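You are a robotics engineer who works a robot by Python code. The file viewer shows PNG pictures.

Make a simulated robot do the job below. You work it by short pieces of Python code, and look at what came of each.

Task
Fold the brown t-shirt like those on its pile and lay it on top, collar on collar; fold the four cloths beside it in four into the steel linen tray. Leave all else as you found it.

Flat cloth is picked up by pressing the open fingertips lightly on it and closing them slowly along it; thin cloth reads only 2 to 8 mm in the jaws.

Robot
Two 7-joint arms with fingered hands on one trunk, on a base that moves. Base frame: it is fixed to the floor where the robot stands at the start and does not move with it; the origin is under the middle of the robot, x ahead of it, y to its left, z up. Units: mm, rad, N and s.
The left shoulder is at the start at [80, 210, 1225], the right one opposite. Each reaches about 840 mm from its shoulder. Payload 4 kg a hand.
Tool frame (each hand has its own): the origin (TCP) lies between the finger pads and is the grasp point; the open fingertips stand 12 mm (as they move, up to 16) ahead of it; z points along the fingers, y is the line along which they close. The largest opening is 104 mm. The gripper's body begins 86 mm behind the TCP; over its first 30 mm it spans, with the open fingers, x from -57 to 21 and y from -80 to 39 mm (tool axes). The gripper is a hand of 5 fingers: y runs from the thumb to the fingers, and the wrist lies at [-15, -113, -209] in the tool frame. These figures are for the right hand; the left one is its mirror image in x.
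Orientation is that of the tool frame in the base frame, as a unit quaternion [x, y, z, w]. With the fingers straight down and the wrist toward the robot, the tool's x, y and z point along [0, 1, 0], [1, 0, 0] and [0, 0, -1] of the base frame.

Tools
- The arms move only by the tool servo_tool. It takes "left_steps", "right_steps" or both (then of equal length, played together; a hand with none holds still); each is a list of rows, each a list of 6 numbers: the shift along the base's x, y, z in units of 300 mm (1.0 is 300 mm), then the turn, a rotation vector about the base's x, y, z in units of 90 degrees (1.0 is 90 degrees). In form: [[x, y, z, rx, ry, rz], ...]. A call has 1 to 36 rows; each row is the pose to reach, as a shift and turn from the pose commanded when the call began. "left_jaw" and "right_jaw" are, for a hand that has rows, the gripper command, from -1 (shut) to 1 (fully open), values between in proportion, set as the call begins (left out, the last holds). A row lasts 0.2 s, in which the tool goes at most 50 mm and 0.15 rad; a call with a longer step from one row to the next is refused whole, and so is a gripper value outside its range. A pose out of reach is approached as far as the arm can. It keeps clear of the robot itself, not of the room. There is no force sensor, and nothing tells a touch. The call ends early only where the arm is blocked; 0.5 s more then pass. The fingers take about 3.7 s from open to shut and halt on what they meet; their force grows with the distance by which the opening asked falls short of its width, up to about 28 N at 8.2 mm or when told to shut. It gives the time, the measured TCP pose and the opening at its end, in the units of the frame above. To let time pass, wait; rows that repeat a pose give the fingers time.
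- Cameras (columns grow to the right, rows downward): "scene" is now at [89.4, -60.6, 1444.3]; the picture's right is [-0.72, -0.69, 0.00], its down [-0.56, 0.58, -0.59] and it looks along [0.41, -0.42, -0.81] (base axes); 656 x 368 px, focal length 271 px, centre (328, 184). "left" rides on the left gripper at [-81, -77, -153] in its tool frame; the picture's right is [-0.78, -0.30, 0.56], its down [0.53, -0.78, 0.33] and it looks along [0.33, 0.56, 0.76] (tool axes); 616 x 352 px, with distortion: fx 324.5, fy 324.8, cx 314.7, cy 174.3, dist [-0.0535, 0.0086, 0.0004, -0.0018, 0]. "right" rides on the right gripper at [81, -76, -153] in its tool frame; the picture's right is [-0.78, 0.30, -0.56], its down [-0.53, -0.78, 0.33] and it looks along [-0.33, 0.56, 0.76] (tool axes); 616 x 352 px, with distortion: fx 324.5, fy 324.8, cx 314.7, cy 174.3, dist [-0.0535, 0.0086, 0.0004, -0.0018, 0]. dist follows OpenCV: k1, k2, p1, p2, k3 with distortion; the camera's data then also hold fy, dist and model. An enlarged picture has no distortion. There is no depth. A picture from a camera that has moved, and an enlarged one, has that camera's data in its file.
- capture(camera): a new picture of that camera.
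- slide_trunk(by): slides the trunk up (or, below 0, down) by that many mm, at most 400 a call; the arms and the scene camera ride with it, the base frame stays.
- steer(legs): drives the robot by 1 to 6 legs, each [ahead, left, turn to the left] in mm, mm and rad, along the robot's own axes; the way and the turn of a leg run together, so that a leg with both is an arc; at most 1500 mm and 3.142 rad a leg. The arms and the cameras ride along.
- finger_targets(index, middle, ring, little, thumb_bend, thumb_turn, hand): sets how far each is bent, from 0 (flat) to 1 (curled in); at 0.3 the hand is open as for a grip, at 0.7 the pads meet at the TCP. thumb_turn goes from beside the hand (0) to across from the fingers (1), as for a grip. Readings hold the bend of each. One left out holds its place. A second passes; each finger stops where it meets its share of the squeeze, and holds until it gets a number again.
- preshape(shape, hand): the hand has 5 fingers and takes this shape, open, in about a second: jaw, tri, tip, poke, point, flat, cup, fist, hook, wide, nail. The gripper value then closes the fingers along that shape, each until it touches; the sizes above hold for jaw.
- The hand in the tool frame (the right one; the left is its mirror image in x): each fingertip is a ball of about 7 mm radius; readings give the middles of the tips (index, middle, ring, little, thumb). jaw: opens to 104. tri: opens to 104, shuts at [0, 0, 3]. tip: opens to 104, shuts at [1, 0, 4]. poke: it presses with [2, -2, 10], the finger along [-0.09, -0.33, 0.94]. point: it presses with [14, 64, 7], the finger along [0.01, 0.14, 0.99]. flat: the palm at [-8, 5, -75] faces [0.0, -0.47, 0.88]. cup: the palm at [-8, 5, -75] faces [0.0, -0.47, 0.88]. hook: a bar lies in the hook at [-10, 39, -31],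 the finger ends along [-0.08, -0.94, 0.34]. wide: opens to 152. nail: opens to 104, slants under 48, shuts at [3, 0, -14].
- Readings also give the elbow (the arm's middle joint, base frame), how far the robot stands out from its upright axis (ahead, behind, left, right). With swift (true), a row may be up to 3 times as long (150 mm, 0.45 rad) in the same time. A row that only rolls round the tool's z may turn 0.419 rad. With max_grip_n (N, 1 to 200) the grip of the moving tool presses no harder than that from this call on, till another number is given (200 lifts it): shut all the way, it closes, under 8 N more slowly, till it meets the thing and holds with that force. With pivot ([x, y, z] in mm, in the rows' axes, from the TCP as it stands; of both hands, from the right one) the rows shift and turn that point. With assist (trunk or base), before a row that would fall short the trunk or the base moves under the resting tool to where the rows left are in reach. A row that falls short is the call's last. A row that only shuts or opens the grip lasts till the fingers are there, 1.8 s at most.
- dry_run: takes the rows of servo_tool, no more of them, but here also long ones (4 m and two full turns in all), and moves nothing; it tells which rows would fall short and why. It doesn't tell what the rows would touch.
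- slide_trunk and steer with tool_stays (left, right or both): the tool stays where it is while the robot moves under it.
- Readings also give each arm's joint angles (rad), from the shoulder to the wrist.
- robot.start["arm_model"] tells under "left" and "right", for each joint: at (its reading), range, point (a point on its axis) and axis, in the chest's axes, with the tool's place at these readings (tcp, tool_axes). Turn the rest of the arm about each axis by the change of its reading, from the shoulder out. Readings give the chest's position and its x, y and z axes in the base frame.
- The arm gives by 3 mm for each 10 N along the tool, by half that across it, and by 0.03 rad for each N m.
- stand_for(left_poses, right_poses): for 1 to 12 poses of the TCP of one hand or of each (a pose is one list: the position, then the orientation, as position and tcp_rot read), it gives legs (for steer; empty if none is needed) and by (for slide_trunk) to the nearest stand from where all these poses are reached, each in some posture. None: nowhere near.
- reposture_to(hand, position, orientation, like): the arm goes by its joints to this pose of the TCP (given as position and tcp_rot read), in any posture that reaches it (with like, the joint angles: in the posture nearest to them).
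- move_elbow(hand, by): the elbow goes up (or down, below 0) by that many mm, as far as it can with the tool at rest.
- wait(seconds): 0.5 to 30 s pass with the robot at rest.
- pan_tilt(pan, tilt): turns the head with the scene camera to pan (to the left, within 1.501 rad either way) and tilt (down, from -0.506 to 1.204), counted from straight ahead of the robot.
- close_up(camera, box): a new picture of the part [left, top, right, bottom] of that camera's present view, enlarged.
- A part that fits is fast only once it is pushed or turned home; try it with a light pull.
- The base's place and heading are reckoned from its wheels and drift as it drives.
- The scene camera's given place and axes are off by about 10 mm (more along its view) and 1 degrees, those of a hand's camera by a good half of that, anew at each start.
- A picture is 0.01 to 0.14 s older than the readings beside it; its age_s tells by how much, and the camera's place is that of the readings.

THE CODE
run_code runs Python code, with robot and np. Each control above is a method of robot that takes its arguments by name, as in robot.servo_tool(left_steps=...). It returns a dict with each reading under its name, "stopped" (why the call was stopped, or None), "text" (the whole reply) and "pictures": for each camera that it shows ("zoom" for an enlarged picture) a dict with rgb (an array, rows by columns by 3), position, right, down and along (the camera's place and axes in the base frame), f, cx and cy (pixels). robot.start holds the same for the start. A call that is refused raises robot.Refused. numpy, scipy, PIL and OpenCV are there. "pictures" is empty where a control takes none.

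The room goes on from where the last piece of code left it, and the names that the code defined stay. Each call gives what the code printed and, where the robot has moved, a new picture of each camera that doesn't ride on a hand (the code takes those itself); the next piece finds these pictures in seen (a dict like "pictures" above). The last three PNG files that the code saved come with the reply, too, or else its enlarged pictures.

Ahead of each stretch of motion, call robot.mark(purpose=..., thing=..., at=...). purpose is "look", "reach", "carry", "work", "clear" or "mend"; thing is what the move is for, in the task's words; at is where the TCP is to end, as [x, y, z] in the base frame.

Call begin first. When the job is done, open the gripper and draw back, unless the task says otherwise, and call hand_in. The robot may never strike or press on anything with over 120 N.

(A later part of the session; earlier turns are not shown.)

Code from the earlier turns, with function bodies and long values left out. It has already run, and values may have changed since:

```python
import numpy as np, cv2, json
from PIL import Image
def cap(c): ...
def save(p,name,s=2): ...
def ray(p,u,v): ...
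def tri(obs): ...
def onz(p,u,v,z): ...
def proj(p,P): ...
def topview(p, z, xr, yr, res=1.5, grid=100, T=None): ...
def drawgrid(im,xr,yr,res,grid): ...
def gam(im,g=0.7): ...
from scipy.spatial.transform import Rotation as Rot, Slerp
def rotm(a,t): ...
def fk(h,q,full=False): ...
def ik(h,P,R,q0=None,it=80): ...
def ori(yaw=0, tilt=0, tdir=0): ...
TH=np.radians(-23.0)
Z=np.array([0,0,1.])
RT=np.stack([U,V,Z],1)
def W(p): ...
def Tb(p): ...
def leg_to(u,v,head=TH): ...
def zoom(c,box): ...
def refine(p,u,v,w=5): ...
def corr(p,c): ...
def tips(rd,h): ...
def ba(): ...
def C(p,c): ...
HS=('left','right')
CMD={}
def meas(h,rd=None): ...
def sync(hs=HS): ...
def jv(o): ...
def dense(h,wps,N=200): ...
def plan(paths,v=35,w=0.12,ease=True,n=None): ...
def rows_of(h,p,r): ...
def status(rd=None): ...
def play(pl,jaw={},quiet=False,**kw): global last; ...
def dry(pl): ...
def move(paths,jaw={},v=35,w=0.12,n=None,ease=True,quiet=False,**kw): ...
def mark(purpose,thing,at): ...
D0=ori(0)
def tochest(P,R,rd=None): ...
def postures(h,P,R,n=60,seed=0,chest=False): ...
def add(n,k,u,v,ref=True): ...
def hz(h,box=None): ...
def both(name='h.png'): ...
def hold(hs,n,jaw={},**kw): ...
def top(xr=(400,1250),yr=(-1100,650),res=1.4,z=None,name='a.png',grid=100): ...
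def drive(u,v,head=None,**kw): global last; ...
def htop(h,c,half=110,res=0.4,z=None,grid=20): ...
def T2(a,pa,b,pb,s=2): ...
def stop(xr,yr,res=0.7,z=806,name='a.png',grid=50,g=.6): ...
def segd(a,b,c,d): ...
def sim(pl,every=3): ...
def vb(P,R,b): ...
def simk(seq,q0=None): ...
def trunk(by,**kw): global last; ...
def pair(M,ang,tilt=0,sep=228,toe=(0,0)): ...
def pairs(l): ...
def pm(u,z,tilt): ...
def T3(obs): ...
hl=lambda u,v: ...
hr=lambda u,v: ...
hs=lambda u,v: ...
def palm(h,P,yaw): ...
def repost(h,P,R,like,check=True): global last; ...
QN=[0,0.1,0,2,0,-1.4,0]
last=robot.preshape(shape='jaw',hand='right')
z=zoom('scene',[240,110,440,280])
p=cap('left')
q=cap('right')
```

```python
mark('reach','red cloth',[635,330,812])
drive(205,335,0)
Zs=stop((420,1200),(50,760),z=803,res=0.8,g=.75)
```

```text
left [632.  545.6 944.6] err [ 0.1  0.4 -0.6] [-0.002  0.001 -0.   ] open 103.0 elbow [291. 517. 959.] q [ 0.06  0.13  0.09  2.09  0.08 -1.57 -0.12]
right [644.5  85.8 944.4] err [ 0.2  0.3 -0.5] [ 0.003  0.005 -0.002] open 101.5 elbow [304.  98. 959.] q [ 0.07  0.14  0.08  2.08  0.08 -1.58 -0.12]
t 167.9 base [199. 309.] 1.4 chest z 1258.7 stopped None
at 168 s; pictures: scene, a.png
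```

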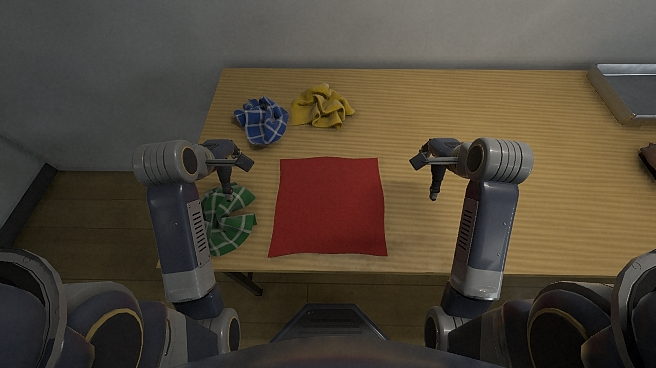

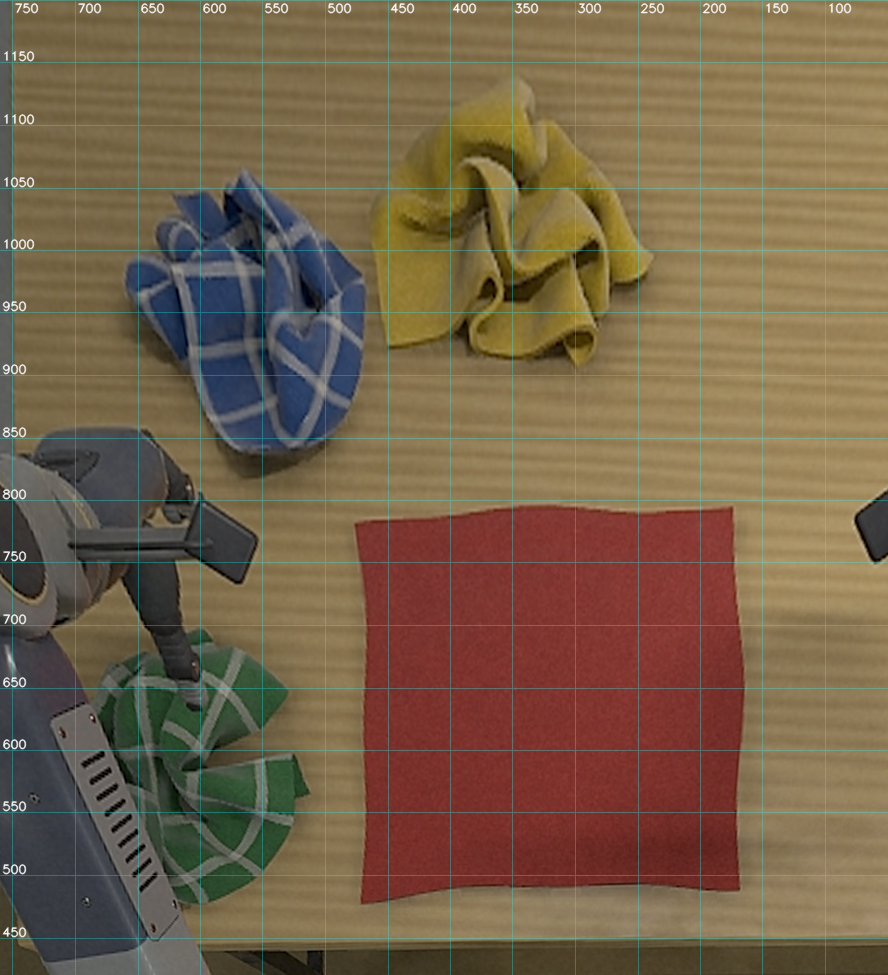

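```python
def pinch(hs,n=7):
    hold(hs,n,{h:0 for h in hs},quiet=True)
    for h in hs: print(h,'tips',last[h+'_fingertips'][0],last[h+'_fingertips'][1],last[h+'_fingertips'][4])
def hh(name='h.png',g=.7):
    p=cap('left');q=cap('right');Image.fromarray(gam(np.hstack([p['rgb'],q['rgb']]),g)).save(name)
def sz(box,name='c.png',g=.7,s=1.5):
    z=zoom('scene',box);Image.fromarray(gam(z['rgb'],g)).resize((int(656*s),int(368*s)),Image.LANCZOS).save(name);return C(z,'scene')
a=pair([635.5,318,880],2.1,0,244);b=pair([635.5,318,835],2.1,0,244);c=pair([635.5,318,809.5],2.1,0,244)
move(pairs([a,b]),v=16,jaw={'left':36,'right':36},n=13,quiet=True)
move(pairs([c]),n=2);hh('b.png')
pinch(HS,8)
mark('work','red cloth: fold in half',[545,318,825])
move(pairs([pair([640,318,880],2.1,5,244),pair([670,319,940],2.1,15,244),pair([715,321,965],2.1,25,244)]),v=25)
hh();sz([230,110,430,270]);
```

```text
left [630.9 440.5 813.8] err [-0.1  0.6  4.3] [ 0.001 -0.006 -0.001] open 37.0 elbow [231. 526. 962.] q [-0.17 -0.08 -0.11  1.78 -0.21 -1.09  0.33]
right [640.5 197.2 814.4] err [0.5 1.1 4.9] [ 0.002 -0.004 -0.005] open 36.0 elbow [247.  89. 961.] q [-0.16 -0.06 -0.13  1.77 -0.2  -1.09  0.31]
t 172.2 base [199. 309.] 1.4 chest z 1259.1 stopped None
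left tips [-5.9, 3.7, 5.4] [11.2, 2.9, 4.8] [-0.2, -14.8, 3.8]
right tips [5.9, -0.1, 2.7] [-10.8, 0.0, 2.8] [0.8, -20.2, 2.5]
left [710.6 443.6 964.8] err [ 0.   0.7 -0.2] [-0.005 -0.001  0.002] open 0.0 elbow [265. 521. 958.] q [-0.17  0.04 -0.12  1.98 -0.32 -0.98  0.33]
right [719.1 200.3 965. ] err [-0.4  1.2  0. ] [0.001 0.005 0.003] open 0.0 elbow [281.  94. 958.] q [-0.17  0.06 -0.13  1.97 -0.29 -0.99  0.31]
t 176.7 base [199. 309.] 1.4 chest z 1258.7 stopped None
at 177 s; pictures: scene, b.png, h.png, c.png
```

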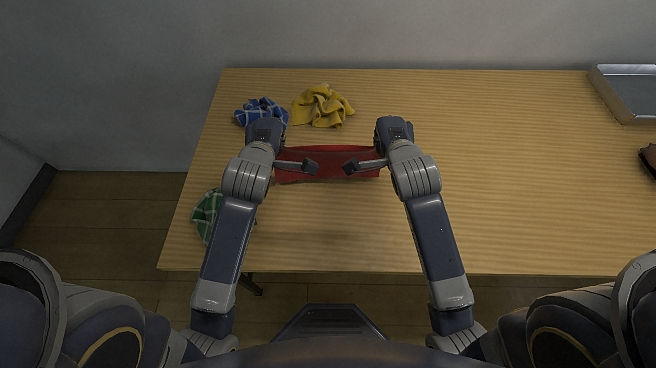

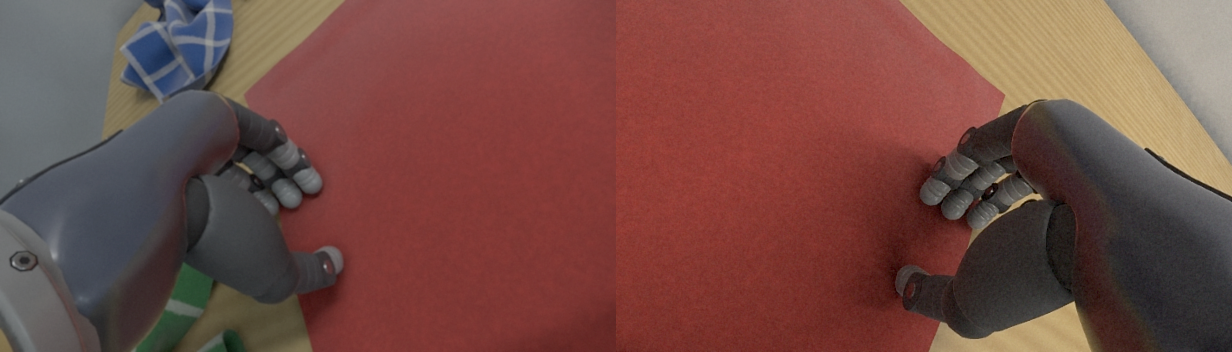

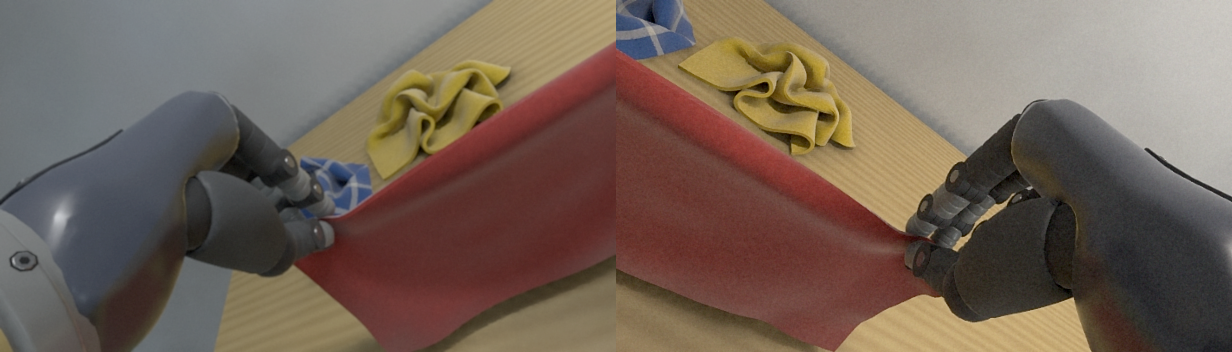

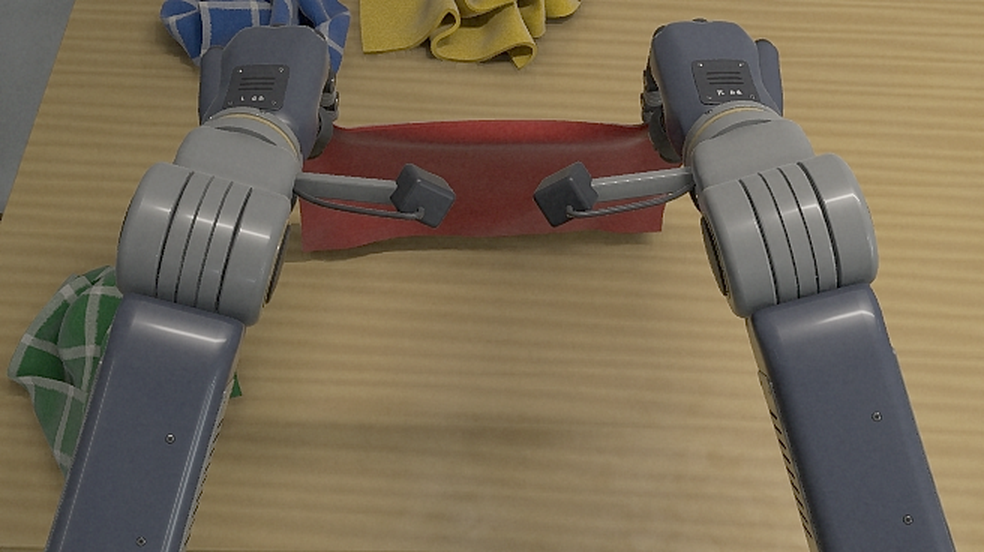

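```python
Zc=C(zoom('scene',[230,110,430,270]),'scene')
print([Tb(onz(Zc,u/1.5,v/1.5,826)).round(0) for u,v in((303,250),(480,233),(661,231))])
move(pairs([pair([705,321,942],2.1,28,244),pair([655,319,912],2.1,30,244),pair([595,317,868],2.1,30,244),pair([545,315,830],2.1,30,244)]),v=24)
hh();Zs=stop((420,800),(100,540),z=806,res=0.5,g=.75)
```

```text
[array([683., 474., 826.]), array([703., 329., 826.]), array([709., 179., 826.])]
left [540.3 437.5 830.3] err [-0.2  0.6  0.3] [-0.001  0.001  0.001] open 0.0 elbow [  58.  499. 1051.] q [ 0.09 -0.74 -0.31  1.89 -1.69 -0.22  1.56]
right [548.9 193.9 829.8] err [-0.6  0.8 -0.2] [ 0.001  0.006 -0.005] open 0.0 elbow [  75.   76. 1042.] q [-0.05 -0.7  -0.27  1.89 -1.53 -0.3   1.47]
t 182.1 base [199. 309.] 1.4 chest z 1259.2 stopped None
at 183 s; pictures: scene, h.png, a.png
```

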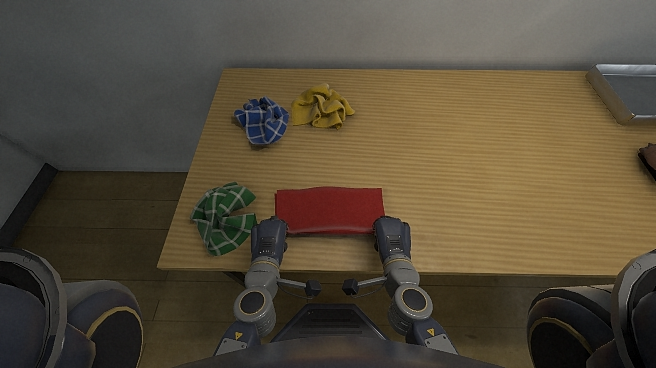

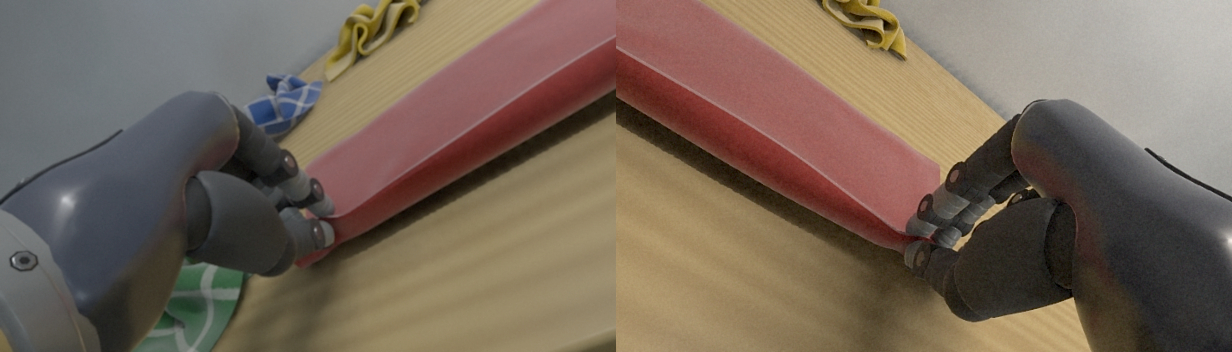

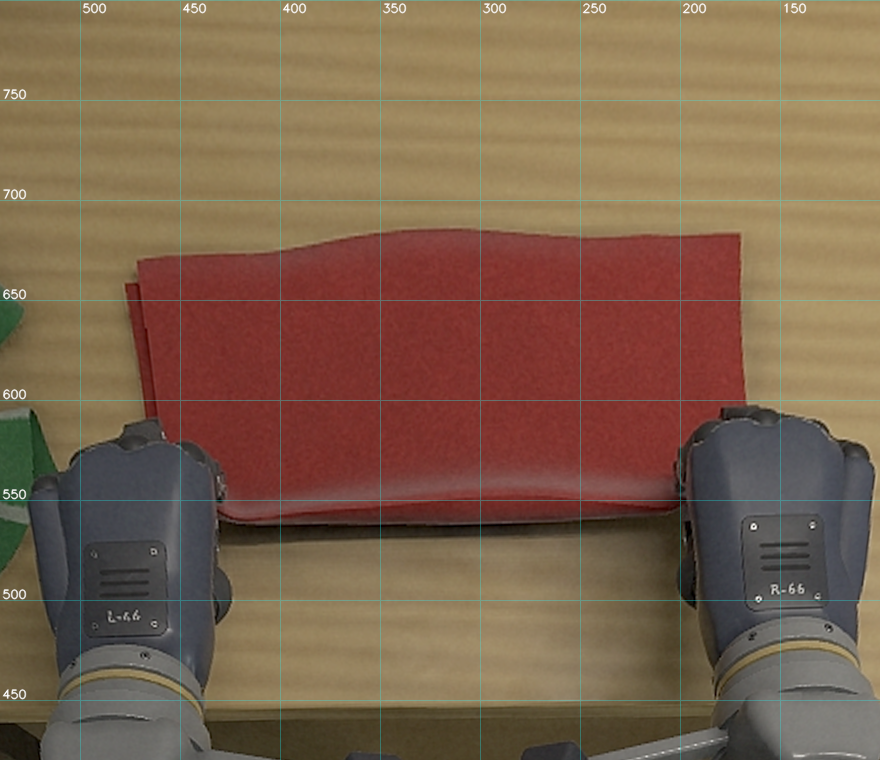

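```python
mark('clear','red cloth',[530,315,880])
move(pairs([pair([541,315,831],2.1,30,244),pair([532,315,834],2.1,28,250)]),n=6,ease=False,jaw={'left':40,'right':40},quiet=True)
pl=plan({'left':[([528,450,870],ori(2,18,2)),([560,510,930],ori(0,5)),([600,560,945],D0)],'right':[([535,185,870],ori(8,18,2)),([575,250,890],ori(50,4,2)),([603,320,872],ori(92))]},v=34,w=0.14)
r=dry(pl);assert 'every row is in reach' in r['text']
mark('reach','red cloth, middle of the halved strip',[603,320,812])
play(pl,jaw={'right':38})
hh();Zs=stop((420,800),(100,540),z=806,res=0.5,g=.75)
```

```text
15 rows: every row is in reach
left fingertips at the last pose, as now bent (base frame): [[794.0, 266.0, 941.0], [800.0, 281.0, 941.0], [808.0, 296.0, 945.0], [815.0, 309.0, 957.0], [746.0, 292.0, 942.0]]
right fingertips at the last pose, as now bent (base frame): [[684.0, 87.0, 868.0], [700.0, 81.0, 868.0], [715.0, 76.0, 871.0], [730.0, 72.0, 884.0], [670.0, 34.0, 869.0]]
left [600.7 560.7 944.3] err [ 0.7  0.7 -0.7] [-0.001 -0.002 -0.002] open 40.5 elbow [266. 509. 958.] q [-0.18  0.04  0.44  2.18  0.15 -1.58 -0.23]
right [603.3 321.6 872.1] err [0.3 1.6 0.1] [-0.003  0.003  0.   ] open 39.3 elbow [340. 187. 977.] q [-0.85  0.41  0.73  1.56  0.38 -1.77 -1.34]
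t 189.0 base [199. 309.] 1.4 chest z 1258.4 stopped None
at 189 s; pictures: scene, h.png, a.png
```

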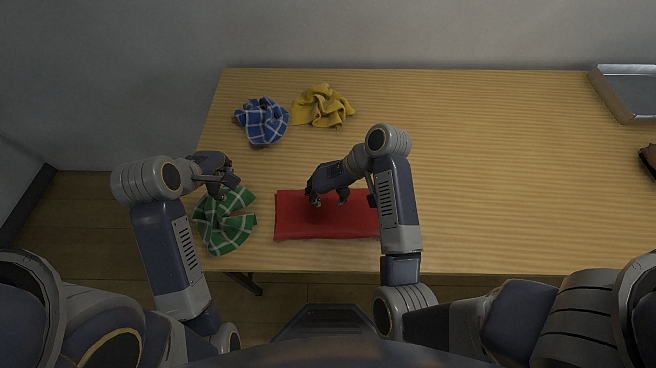

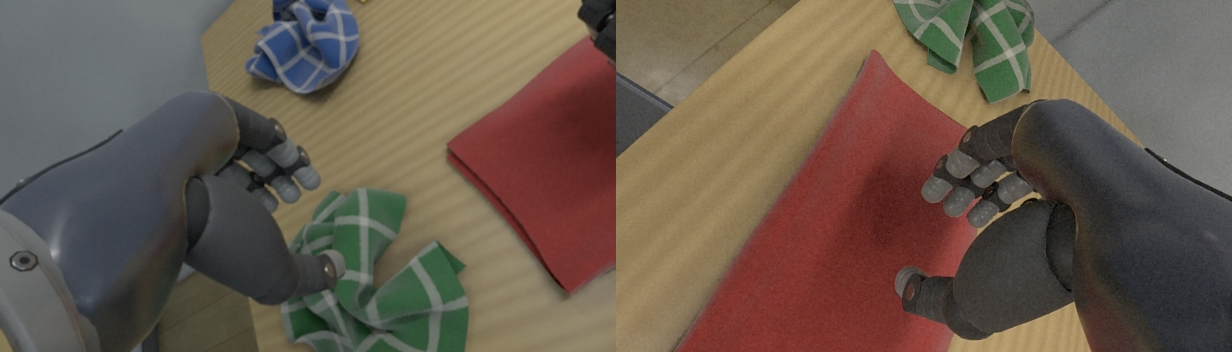

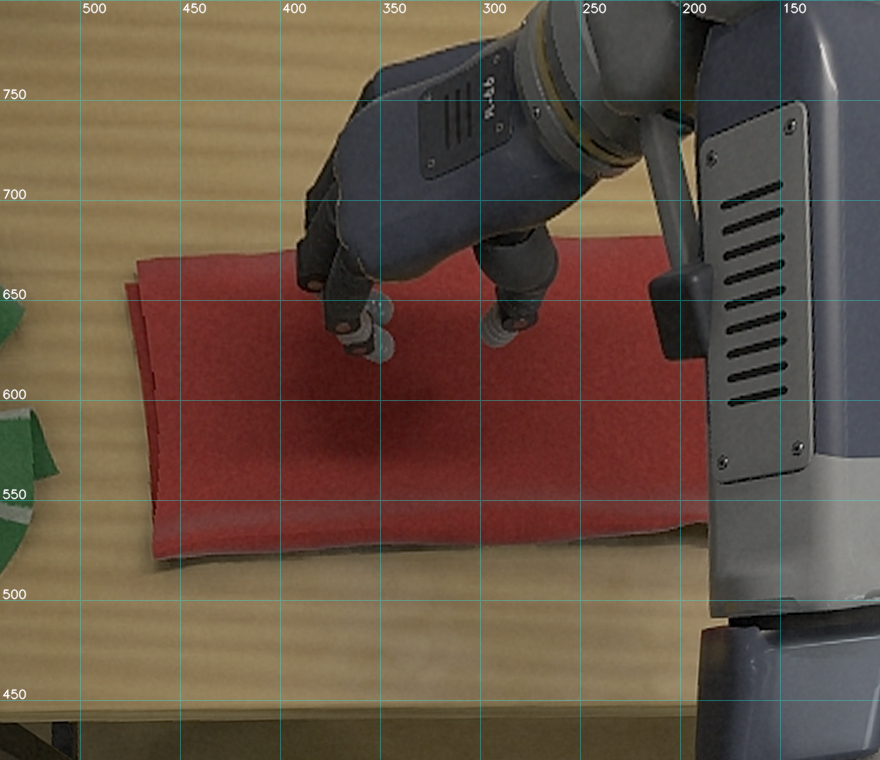

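```python
move({'right':[[597,319.5,835],[597,319.5,810]]},v=14)
pinch(['right'],9)
mark('carry','red cloth, folded in four',[1000,-930,840])
move({'right':[([597,319.5,870],ori(92)),([597,319.5,925],ori(92)),([600,310,968],ori(80,5,80))]},v=22)
hh();sz([230,130,430,290]);
```

```text
left [599.8 560.3 944.5] err [-0.2  0.3 -0.5] [ 0.001 -0.003 -0.002] open 40.5 elbow [266. 509. 958.] q [-0.18  0.04  0.44  2.17  0.15 -1.58 -0.23]
right [597.  322.4 816.1] err [-0.   2.9  6.1] [ 0.004 -0.001  0.002] open 40.0 elbow [323. 168. 969.] q [-0.86  0.32  0.73  1.45  0.43 -1.6  -1.41]
t 190.7 base [199. 309.] 1.4 chest z 1258.7 stopped None
right tips [4.8, 16.2, 3.9] [-12.9, 14.2, 3.3] [1.0, -3.3, -0.8]
left [600.1 560.7 944.7] err [ 0.1  0.7 -0.3] [-0.001 -0.002 -0.002] open 40.5 elbow [266. 510. 958.] q [-0.18  0.04  0.44  2.18  0.15 -1.59 -0.23]
right [600.1 311.8 968.1] err [0.1 1.8 0.1] [-0.002  0.003 -0.002] open 5.0 elbow [352. 206. 987.] q [-0.87  0.48  0.79  1.84  0.38 -1.94 -1.09]
t 195.3 base [199. 309.] 1.4 chest z 1258.4 stopped None
at 196 s; pictures: scene, h.png, c.png
```

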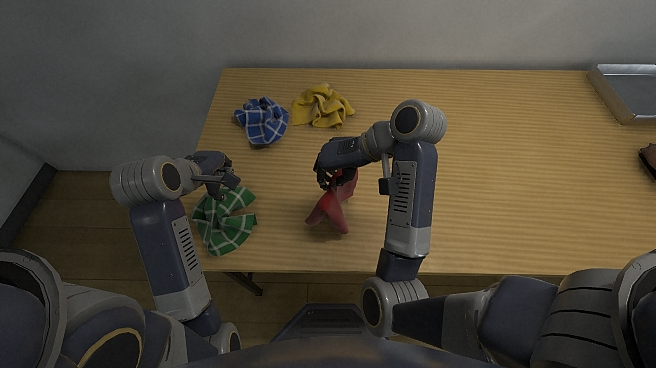

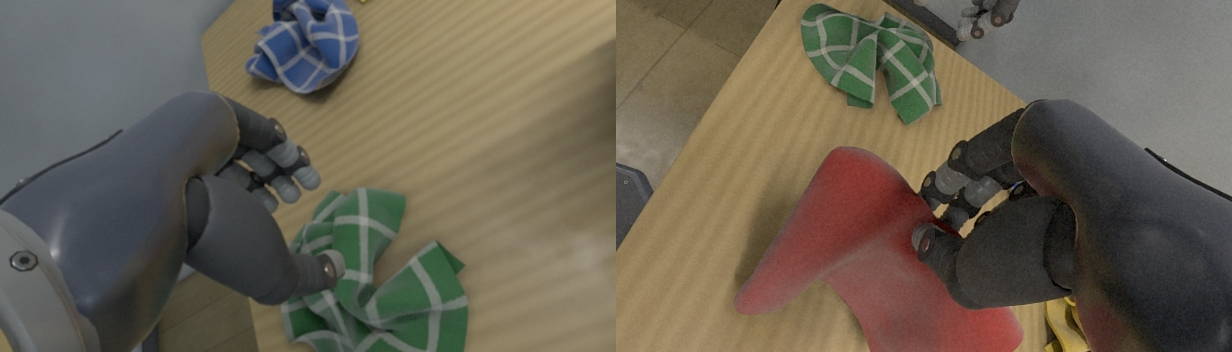

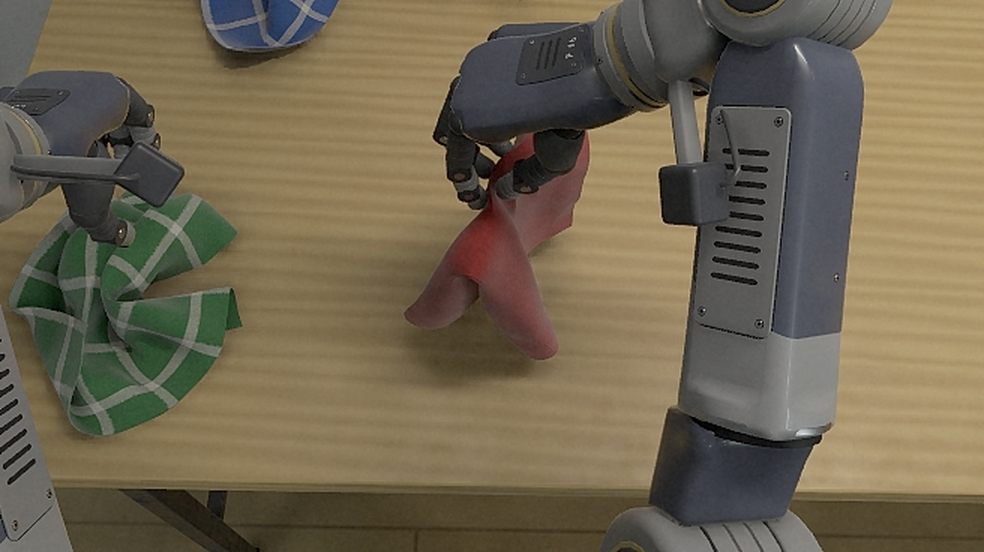

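```python
def B2T(x,y,z):
    bx,by,h=last['robot x, y, heading'];return Tb(np.r_[bx,by,0]+rotm(Z,h)@np.array([x,y,0.]))+[0,0,z]
def hd(): return np.degrees(last['robot x, y, heading'][2]-TH)
pl=plan({'right':[([670,200,1010],ori(30,25,30)),(B2T(600,-290,1040),ori(hd()-25,55,hd()-25))]},v=32,w=0.13)
r=dry(pl);assert 'every row is in reach' in r['text']
play(pl,quiet=True)
drive(258,-645,25)
hh();Zc=sz([280,60,560,260]);Zs=stop((420,1250),(-1100,-500),z=850,res=0.9,g=.75)
```

```text
18 rows: every row is in reach
right fingertips at the last pose, as now bent (base frame): [[766.0, -289.0, 1048.0], [755.0, -299.0, 1047.0], [738.0, -304.0, 1043.0], [720.0, -309.0, 1052.0], [753.0, -284.0, 1038.0]]
left [ 529.8 -260.6  944.9] err [ 0.1  0.5 -0.2] [ 0.001 -0.003 -0.002] open 40.5 elbow [ 246. -443.  958.] q [-0.18  0.04  0.44  2.18  0.15 -1.58 -0.23]
right [ 933.8 -655.4 1039.6] err [-0.1  2.1 -0.7] [-0.002  0.005 -0.001] open 1.7 elbow [ 416. -724.  972.] q [-1.07  0.32  1.25  1.74 -1.02 -0.3   0.68]
t 207.4 base [ 268. -653.] 25.3 chest z 1258.6 stopped None
at 208 s; pictures: scene, h.png, c.png, a.png
```

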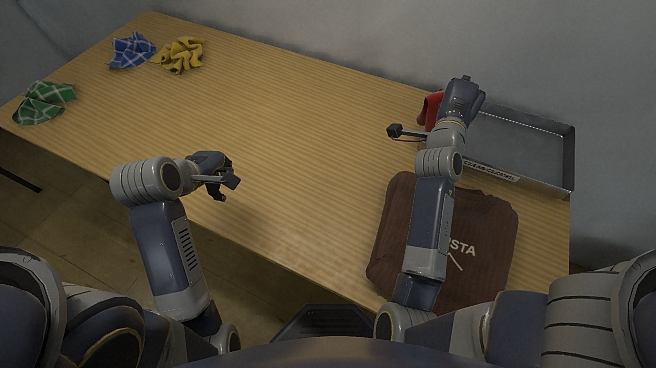

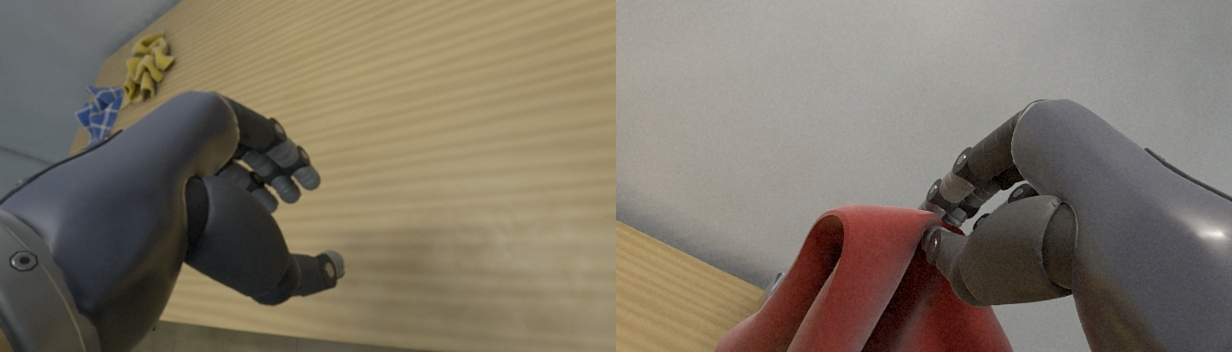

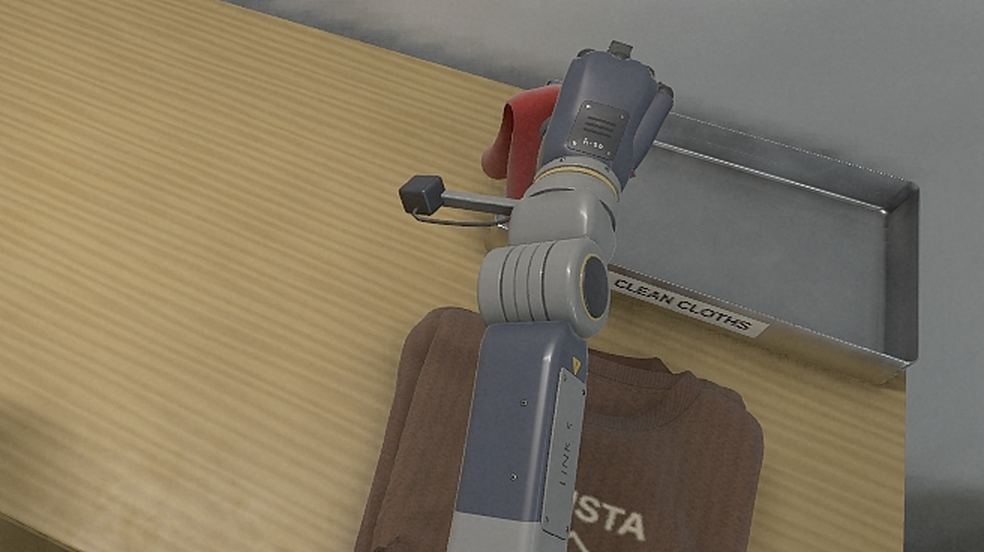

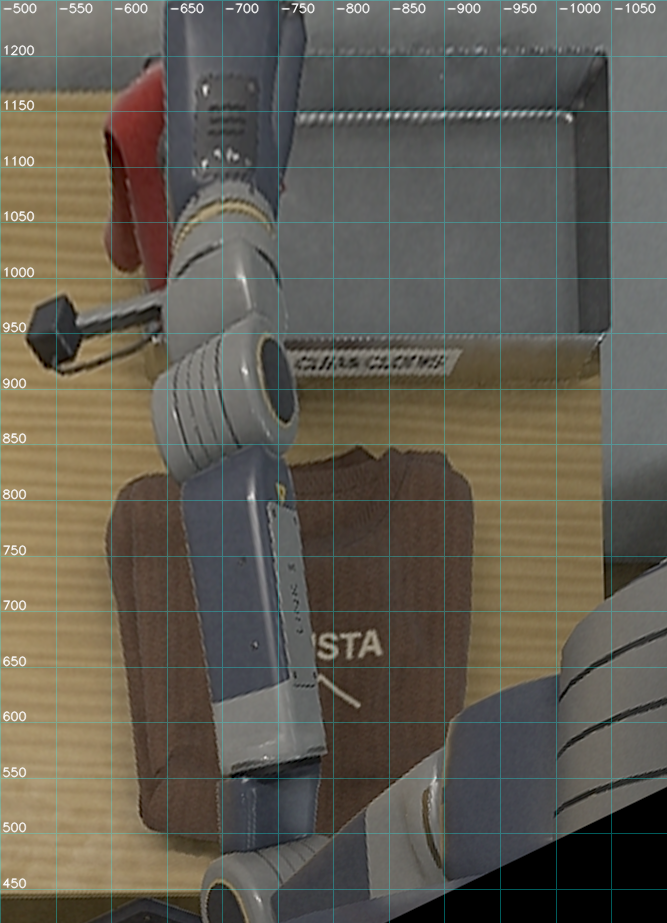

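```python
A=[([1060,-830,1030],ori(0,55)),([1165,-930,985],ori(0,55)),([1168,-932,962],ori(0,55))]
B=[([1135,-932,935],ori(0,55)),([1085,-932,903],ori(0,50))];Cc=[([1040,-932,878],ori(0,40)),([1008,-932,860],ori(0,30))]
pl=plan({'right':A+B+Cc},v=30);r=dry(pl);sim(pl,4)
assert 'every row is in reach' in r['text']
move({'right':A},v=32)
p=cap('right');Image.fromarray(gam(p['rgb'],.7)).resize((924,528)).save('r.png');Zc=sz([430,80,600,210])
```

```text
23 rows: every row is in reach
right fingertips at the last pose, as now bent (base frame): [[577.0, -1251.0, 861.0], [573.0, -1266.0, 861.0], [557.0, -1277.0, 861.0], [546.0, -1289.0, 873.0], [561.0, -1253.0, 859.0]]
0  l [ 530. -261.  945.] e0/0.00 elb[  73.  203. -300.] q4 2.17 q6 -1.59 | r [ 940. -667. 1040.] e0/0.00 elb[ 107. -131. -288.] q4 1.74 q6 -0.28 | gap 236 0 0
4  l [ 530. -261.  945.] e0/0.00 elb[  73.  203. -300.] q4 2.17 q6 -1.59 | r [ 999. -755. 1037.] e0/0.00 elb[ 141. -189. -293.] q4 1.61 q6 -0.23 | gap 299 0 0
8  l [ 530. -261.  945.] e0/0.00 elb[  73.  203. -300.] q4 2.17 q6 -1.59 | r [1067. -838. 1029.] e0/0.00 elb[ 172. -271. -278.] q4 1.31 q6 -0.18 | gap 320 0 0
12  l [ 530. -261.  945.] e0/0.00 elb[  73.  203. -300.] q4 2.17 q6 -1.59 | r [1153. -920. 1000.] e0/0.00 elb[ 187. -430. -172.] q4 0.68 q6 0.28 | gap 320 0 0
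16  l [ 530. -261.  945.] e0/0.00 elb[  73.  203. -300.] q4 2.17 q6 -1.59 | r [1125. -932.  928.] e0/0.00 elb[ 177. -425. -184.] q4 0.57 q6 0.45 | gap 320 0 0
20  l [ 530. -261.  945.] e0/0.00 elb[  73.  203. -300.] q4 2.17 q6 -1.59 | r [1032. -932.  873.] e0/0.00 elb[ 101. -360. -258.] q4 1.05 q6 -0.12 | gap 320 0 0
22  l [ 530. -261.  945.] e0/0.00 elb[  73.  203. -300.] q4 2.17 q6 -1.59 | r [1008. -932.  860.] e0/0.00 elb[ 104. -332. -272.] q4 1.14 q6 -0.36 | gap 320 0 0
left [ 530.3 -261.4  945. ] err [ 0.5 -0.3 -0.1] [ 0.002 -0.001 -0.002] open 40.5 elbow [ 245. -444.  958.] q [-0.18  0.04  0.44  2.18  0.15 -1.58 -0.23]
right [1166.6 -930.3  960.9] err [-1.4  1.7 -1.1] [-0.004  0.004  0.003] open 1.7 elbow [ 647. -945. 1098.] q [ 0.92  1.03 -1.28  0.39  0.93  0.44  0.15]
t 213.1 base [ 268. -653.] 25.3 chest z 1258.6 stopped None
at 214 s; pictures: scene, r.png, c.png
```

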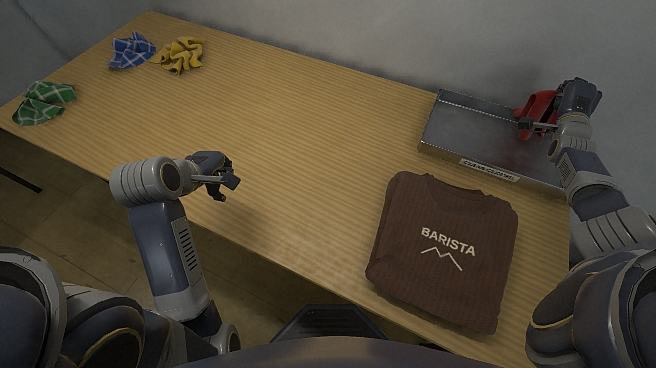

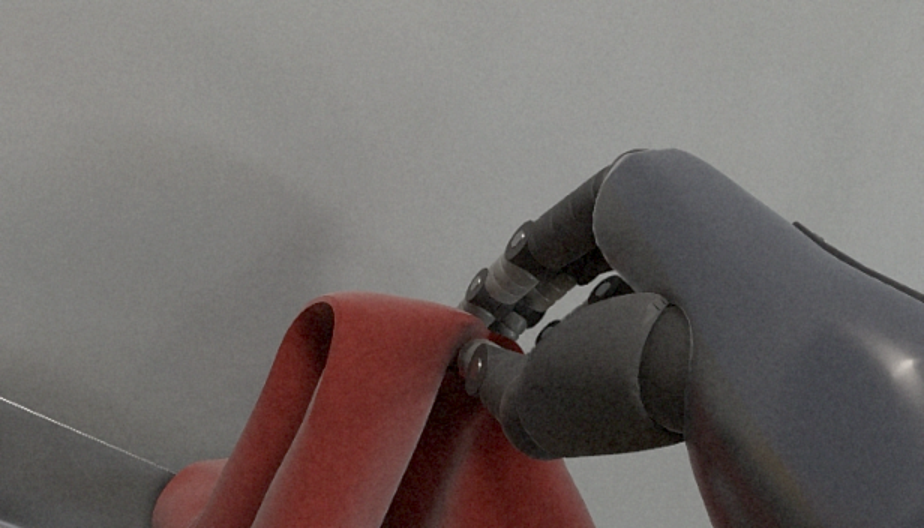

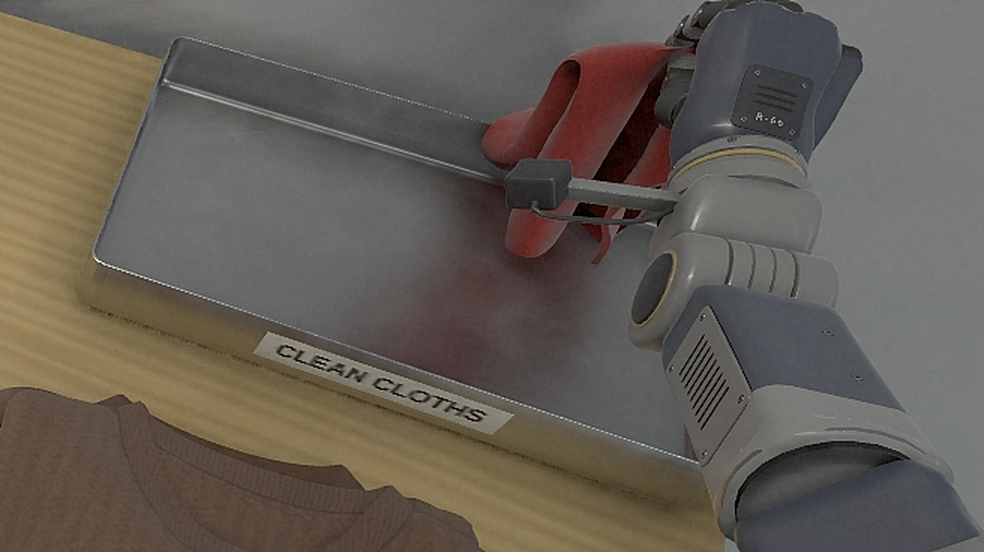

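```python
for z in (810,825,840): print(z,[Tb(onz(Zc,u/1.5,v/1.5,z)).round(0) for u,v in((527,257),(598,263),(485,150))])
Rc=C(cap('right'),'right')
print(T3([(Zc,573/1.5,58/1.5),(Rc,322/1.5,300/1.5)]),T3([(Zc,483/1.5,140/1.5),(Rc,155/1.5,505/1.5)]))
Zc2=sz([490,85,580,160],s=2);p=cap('left');Image.fromarray(gam(p['rgb'],.7)).save('l.png')
```

```text
810 [array([1123., -929.,  810.]), array([1140., -977.,  810.]), array([1225., -887.,  810.])]
825 [array([1106., -922.,  825.]), array([1122., -969.,  825.]), array([1205., -881.,  825.])]
840 [array([1089., -915.,  840.]), array([1105., -961.,  840.]), array([1186., -875.,  840.])]
(array([1153.9, -873.7,  952.9]), [1.3, 1.3]) (array([1190.9, -870.8,  845.5]), [1.1, 1.1])
at 214 s; pictures: c.png, l.png
```

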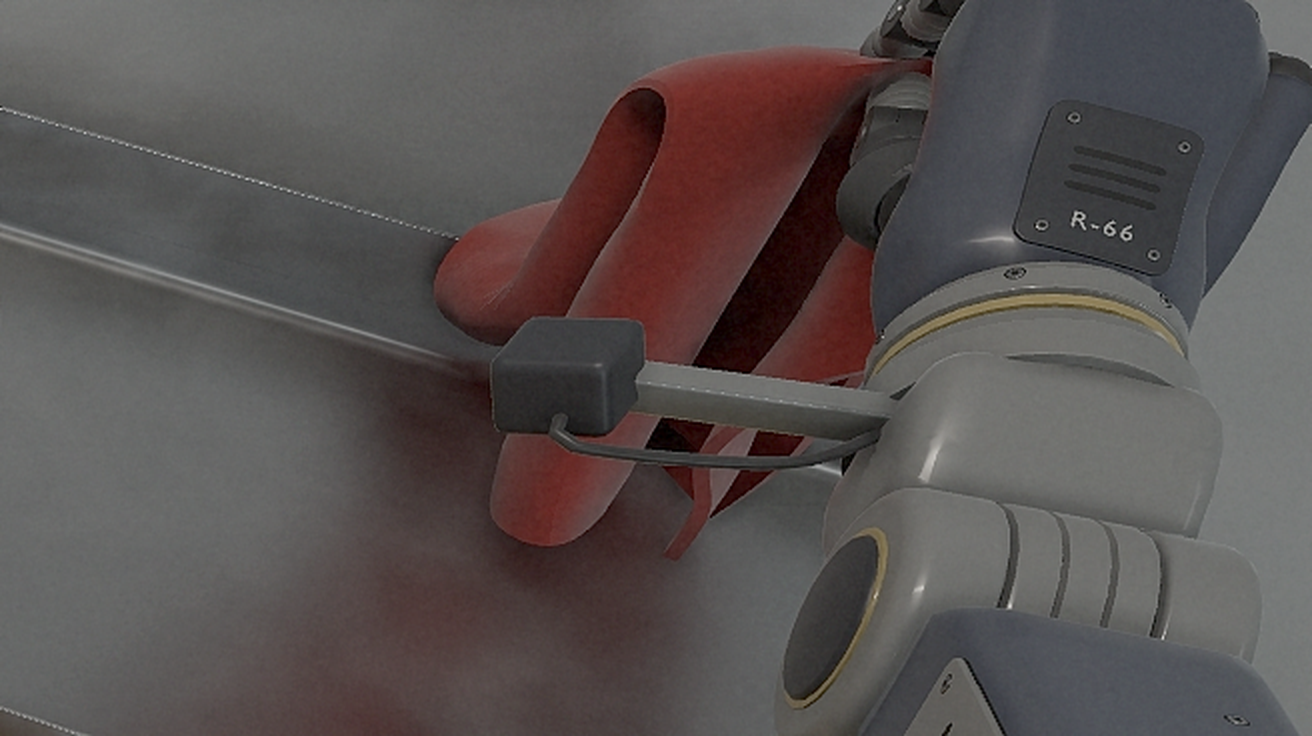

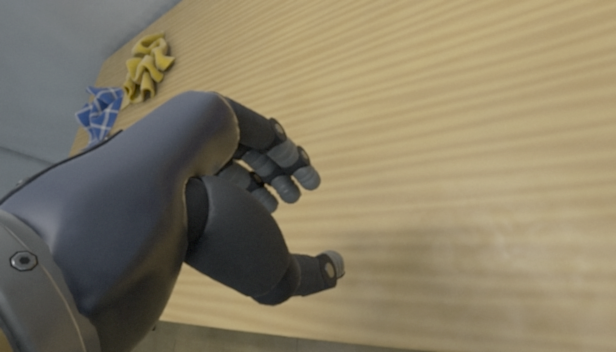

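```python
move({'right':[([1125,-932,945],ori(0,55)),([1080,-932,915],ori(0,52))]},v=28,ease=False)
p=cap('right');Image.fromarray(gam(p['rgb'],.7)).resize((924,528)).save('r.png');Zc=sz([470,90,580,180],s=2)
```

```text
left [ 530.4 -261.3  945.1] err [ 0.6 -0.3 -0. ] [ 0.002 -0.001 -0.002] open 40.5 elbow [ 246. -443.  957.] q [-0.18  0.04  0.44  2.18  0.15 -1.59 -0.23]
right [1079.3 -930.1  915.1] err [-0.7  1.9  0.1] [-0.001 -0.001  0.   ] open 1.7 elbow [ 555. -974. 1037.] q [ 1.26  0.76 -1.27  0.87  0.94  0.31 -0.17]
t 215.9 base [ 268. -653.] 25.3 chest z 1257.8 stopped None
at 216 s; pictures: scene, r.png, c.png
```

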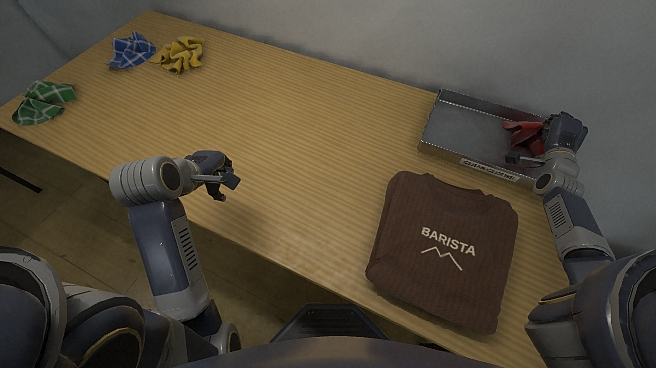

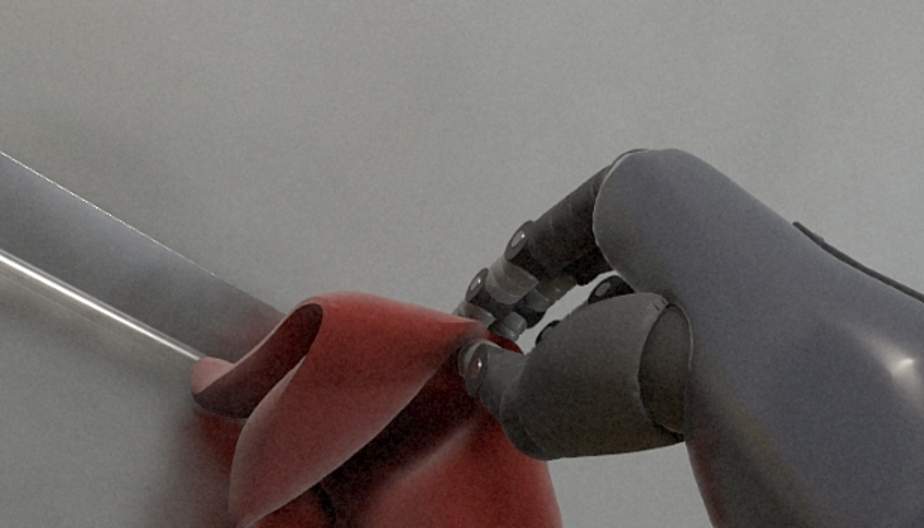

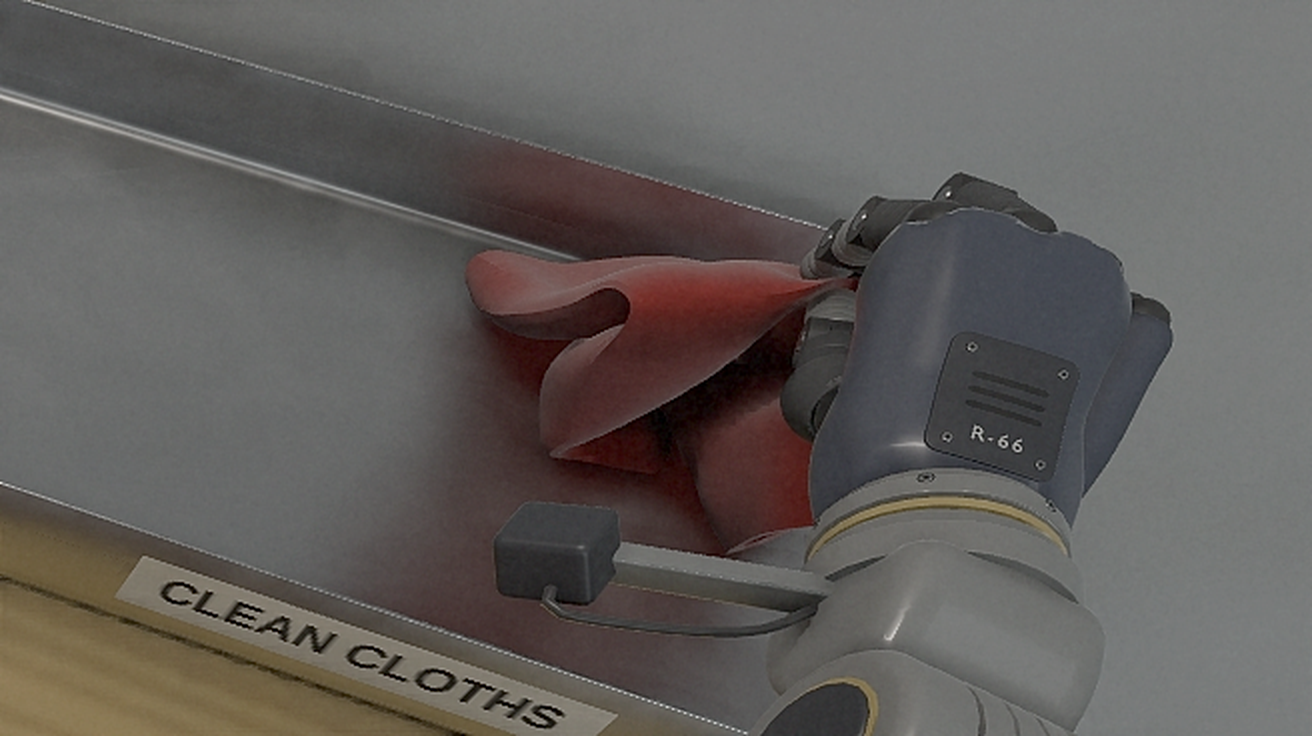

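```python
mark('mend','red cloth: set it back on the table as a strip',[730,-420,818])
pl=plan({'right':[([1090,-925,985],ori(0,45)),([1030,-830,1045],ori(3,35)),([850,-560,1040],ori(10,15,10)),([745,-430,985],ori(12)),([740,-425,935],ori(12))]},v=40)
r=dry(pl);sim(pl,5);assert 'every row is in reach' in r['text']
play(pl)
p=cap('right');Image.fromarray(gam(p['rgb'],.7)).resize((924,528)).save('r.png');Zc=sz([230,90,430,250])
```

```text
22 rows: every row is in reach
right fingertips at the last pose, as now bent (base frame): [[527.0, -677.0, 930.0], [526.0, -692.0, 929.0], [514.0, -707.0, 934.0], [512.0, -722.0, 947.0], [512.0, -682.0, 935.0]]
0  l [ 530. -261.  945.] e0/0.00 elb[  73.  203. -301.] q4 2.18 q6 -1.59 | r [1084. -932.  932.] e0/0.00 elb[ 123. -410. -219.] q4 0.90 q6 0.22 | gap 320 0 0
5  l [ 530. -261.  945.] e0/0.00 elb[  73.  203. -301.] q4 2.18 q6 -1.59 | r [1034. -836. 1045.] e0/0.00 elb[ 174. -316. -263.] q4 1.52 q6 -0.78 | gap 320 0 0
10  l [ 530. -261.  945.] e0/0.00 elb[  73.  203. -301.] q4 2.18 q6 -1.59 | r [ 935. -683. 1044.] e0/0.00 elb[ 186. -277. -272.] q4 1.81 q6 -1.24 | gap 320 0 0
15  l [ 530. -261.  945.] e0/0.00 elb[  73.  203. -301.] q4 2.18 q6 -1.59 | r [ 827. -530. 1036.] e0/0.00 elb[ 241. -236. -251.] q4 1.78 q6 -1.66 | gap 200 4 4
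20  l [ 530. -261.  945.] e0/0.00 elb[  73.  203. -301.] q4 2.18 q6 -1.59 | r [ 741. -426.  952.] e0/0.00 elb[ 248. -185. -246.] q4 1.49 q6 -1.68 | gap 108 4 4
21  l [ 530. -261.  945.] e0/0.00 elb[  73.  203. -301.] q4 2.18 q6 -1.59 | r [ 740. -425.  935.] e0/0.00 elb[ 241. -187. -251.] q4 1.47 q6 -1.64 | gap 104 4 1
left [ 529.7 -260.   944.7] err [-0.1  1.  -0.4] [ 0.001 -0.003 -0.002] open 40.5 elbow [ 246. -443.  958.] q [-0.18  0.04  0.44  2.18  0.15 -1.58 -0.23]
right [ 739.8 -423.2  934.8] err [-0.2  1.8 -0.2] [-0.002  0.005 -0.001] open 1.3 elbow [ 573. -725. 1009.] q [-0.18  0.65 -0.64  1.47 -0.17 -1.65  0.97]
t 221.5 base [ 268. -653.] 25.3 chest z 1258.5 stopped None
at 222 s; pictures: scene, r.png, c.png
```

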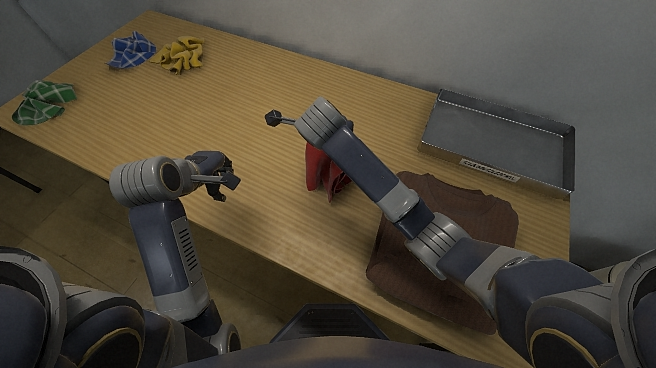

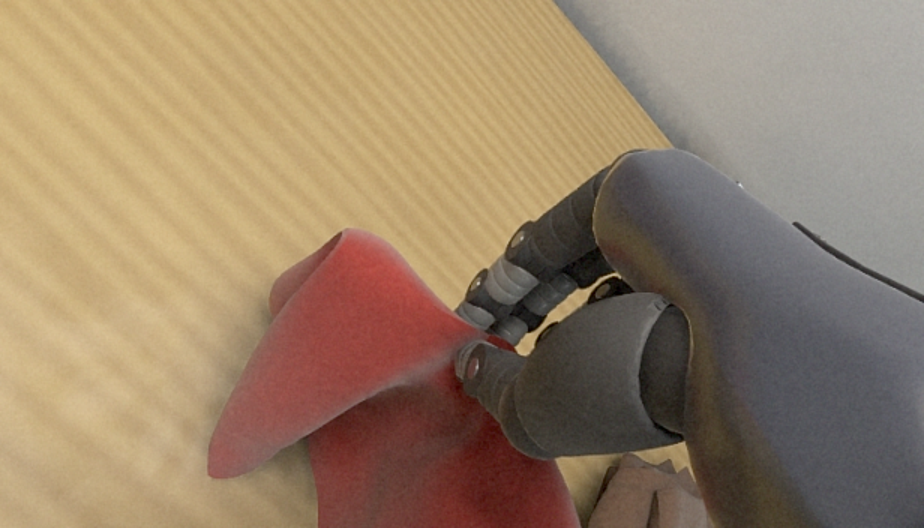

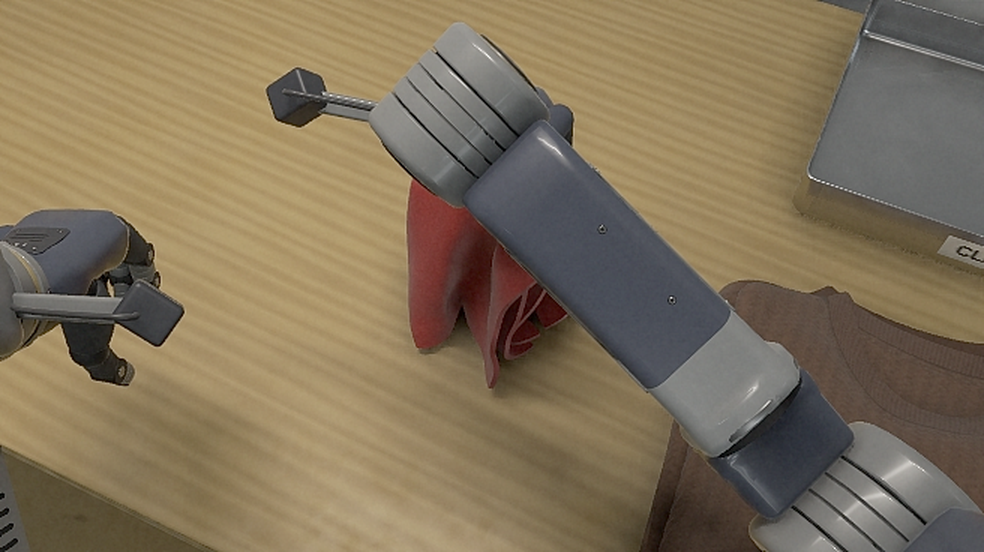

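```python
move({'right':[[740,-425,880],[740,-425,835]]},v=16)
p=cap('right');Image.fromarray(gam(p['rgb'],.7)).resize((924,528)).save('r.png');Zc=sz([230,100,430,260])
```

```text
left [ 529.7 -260.4  944.8] err [-0.1  0.6 -0.3] [ 0.001 -0.003 -0.002] open 40.5 elbow [ 246. -443.  958.] q [-0.18  0.04  0.44  2.18  0.15 -1.58 -0.23]
right [ 740.5 -423.2  837.4] err [0.5 1.8 2.4] [ 0.001  0.002 -0.001] open 1.3 elbow [ 546. -745.  990.] q [-0.18  0.51 -0.66  1.29 -0.25 -1.37  1.07]
t 224.3 base [ 268. -653.] 25.3 chest z 1258.6 stopped None
at 224 s; pictures: scene, r.png, c.png
```

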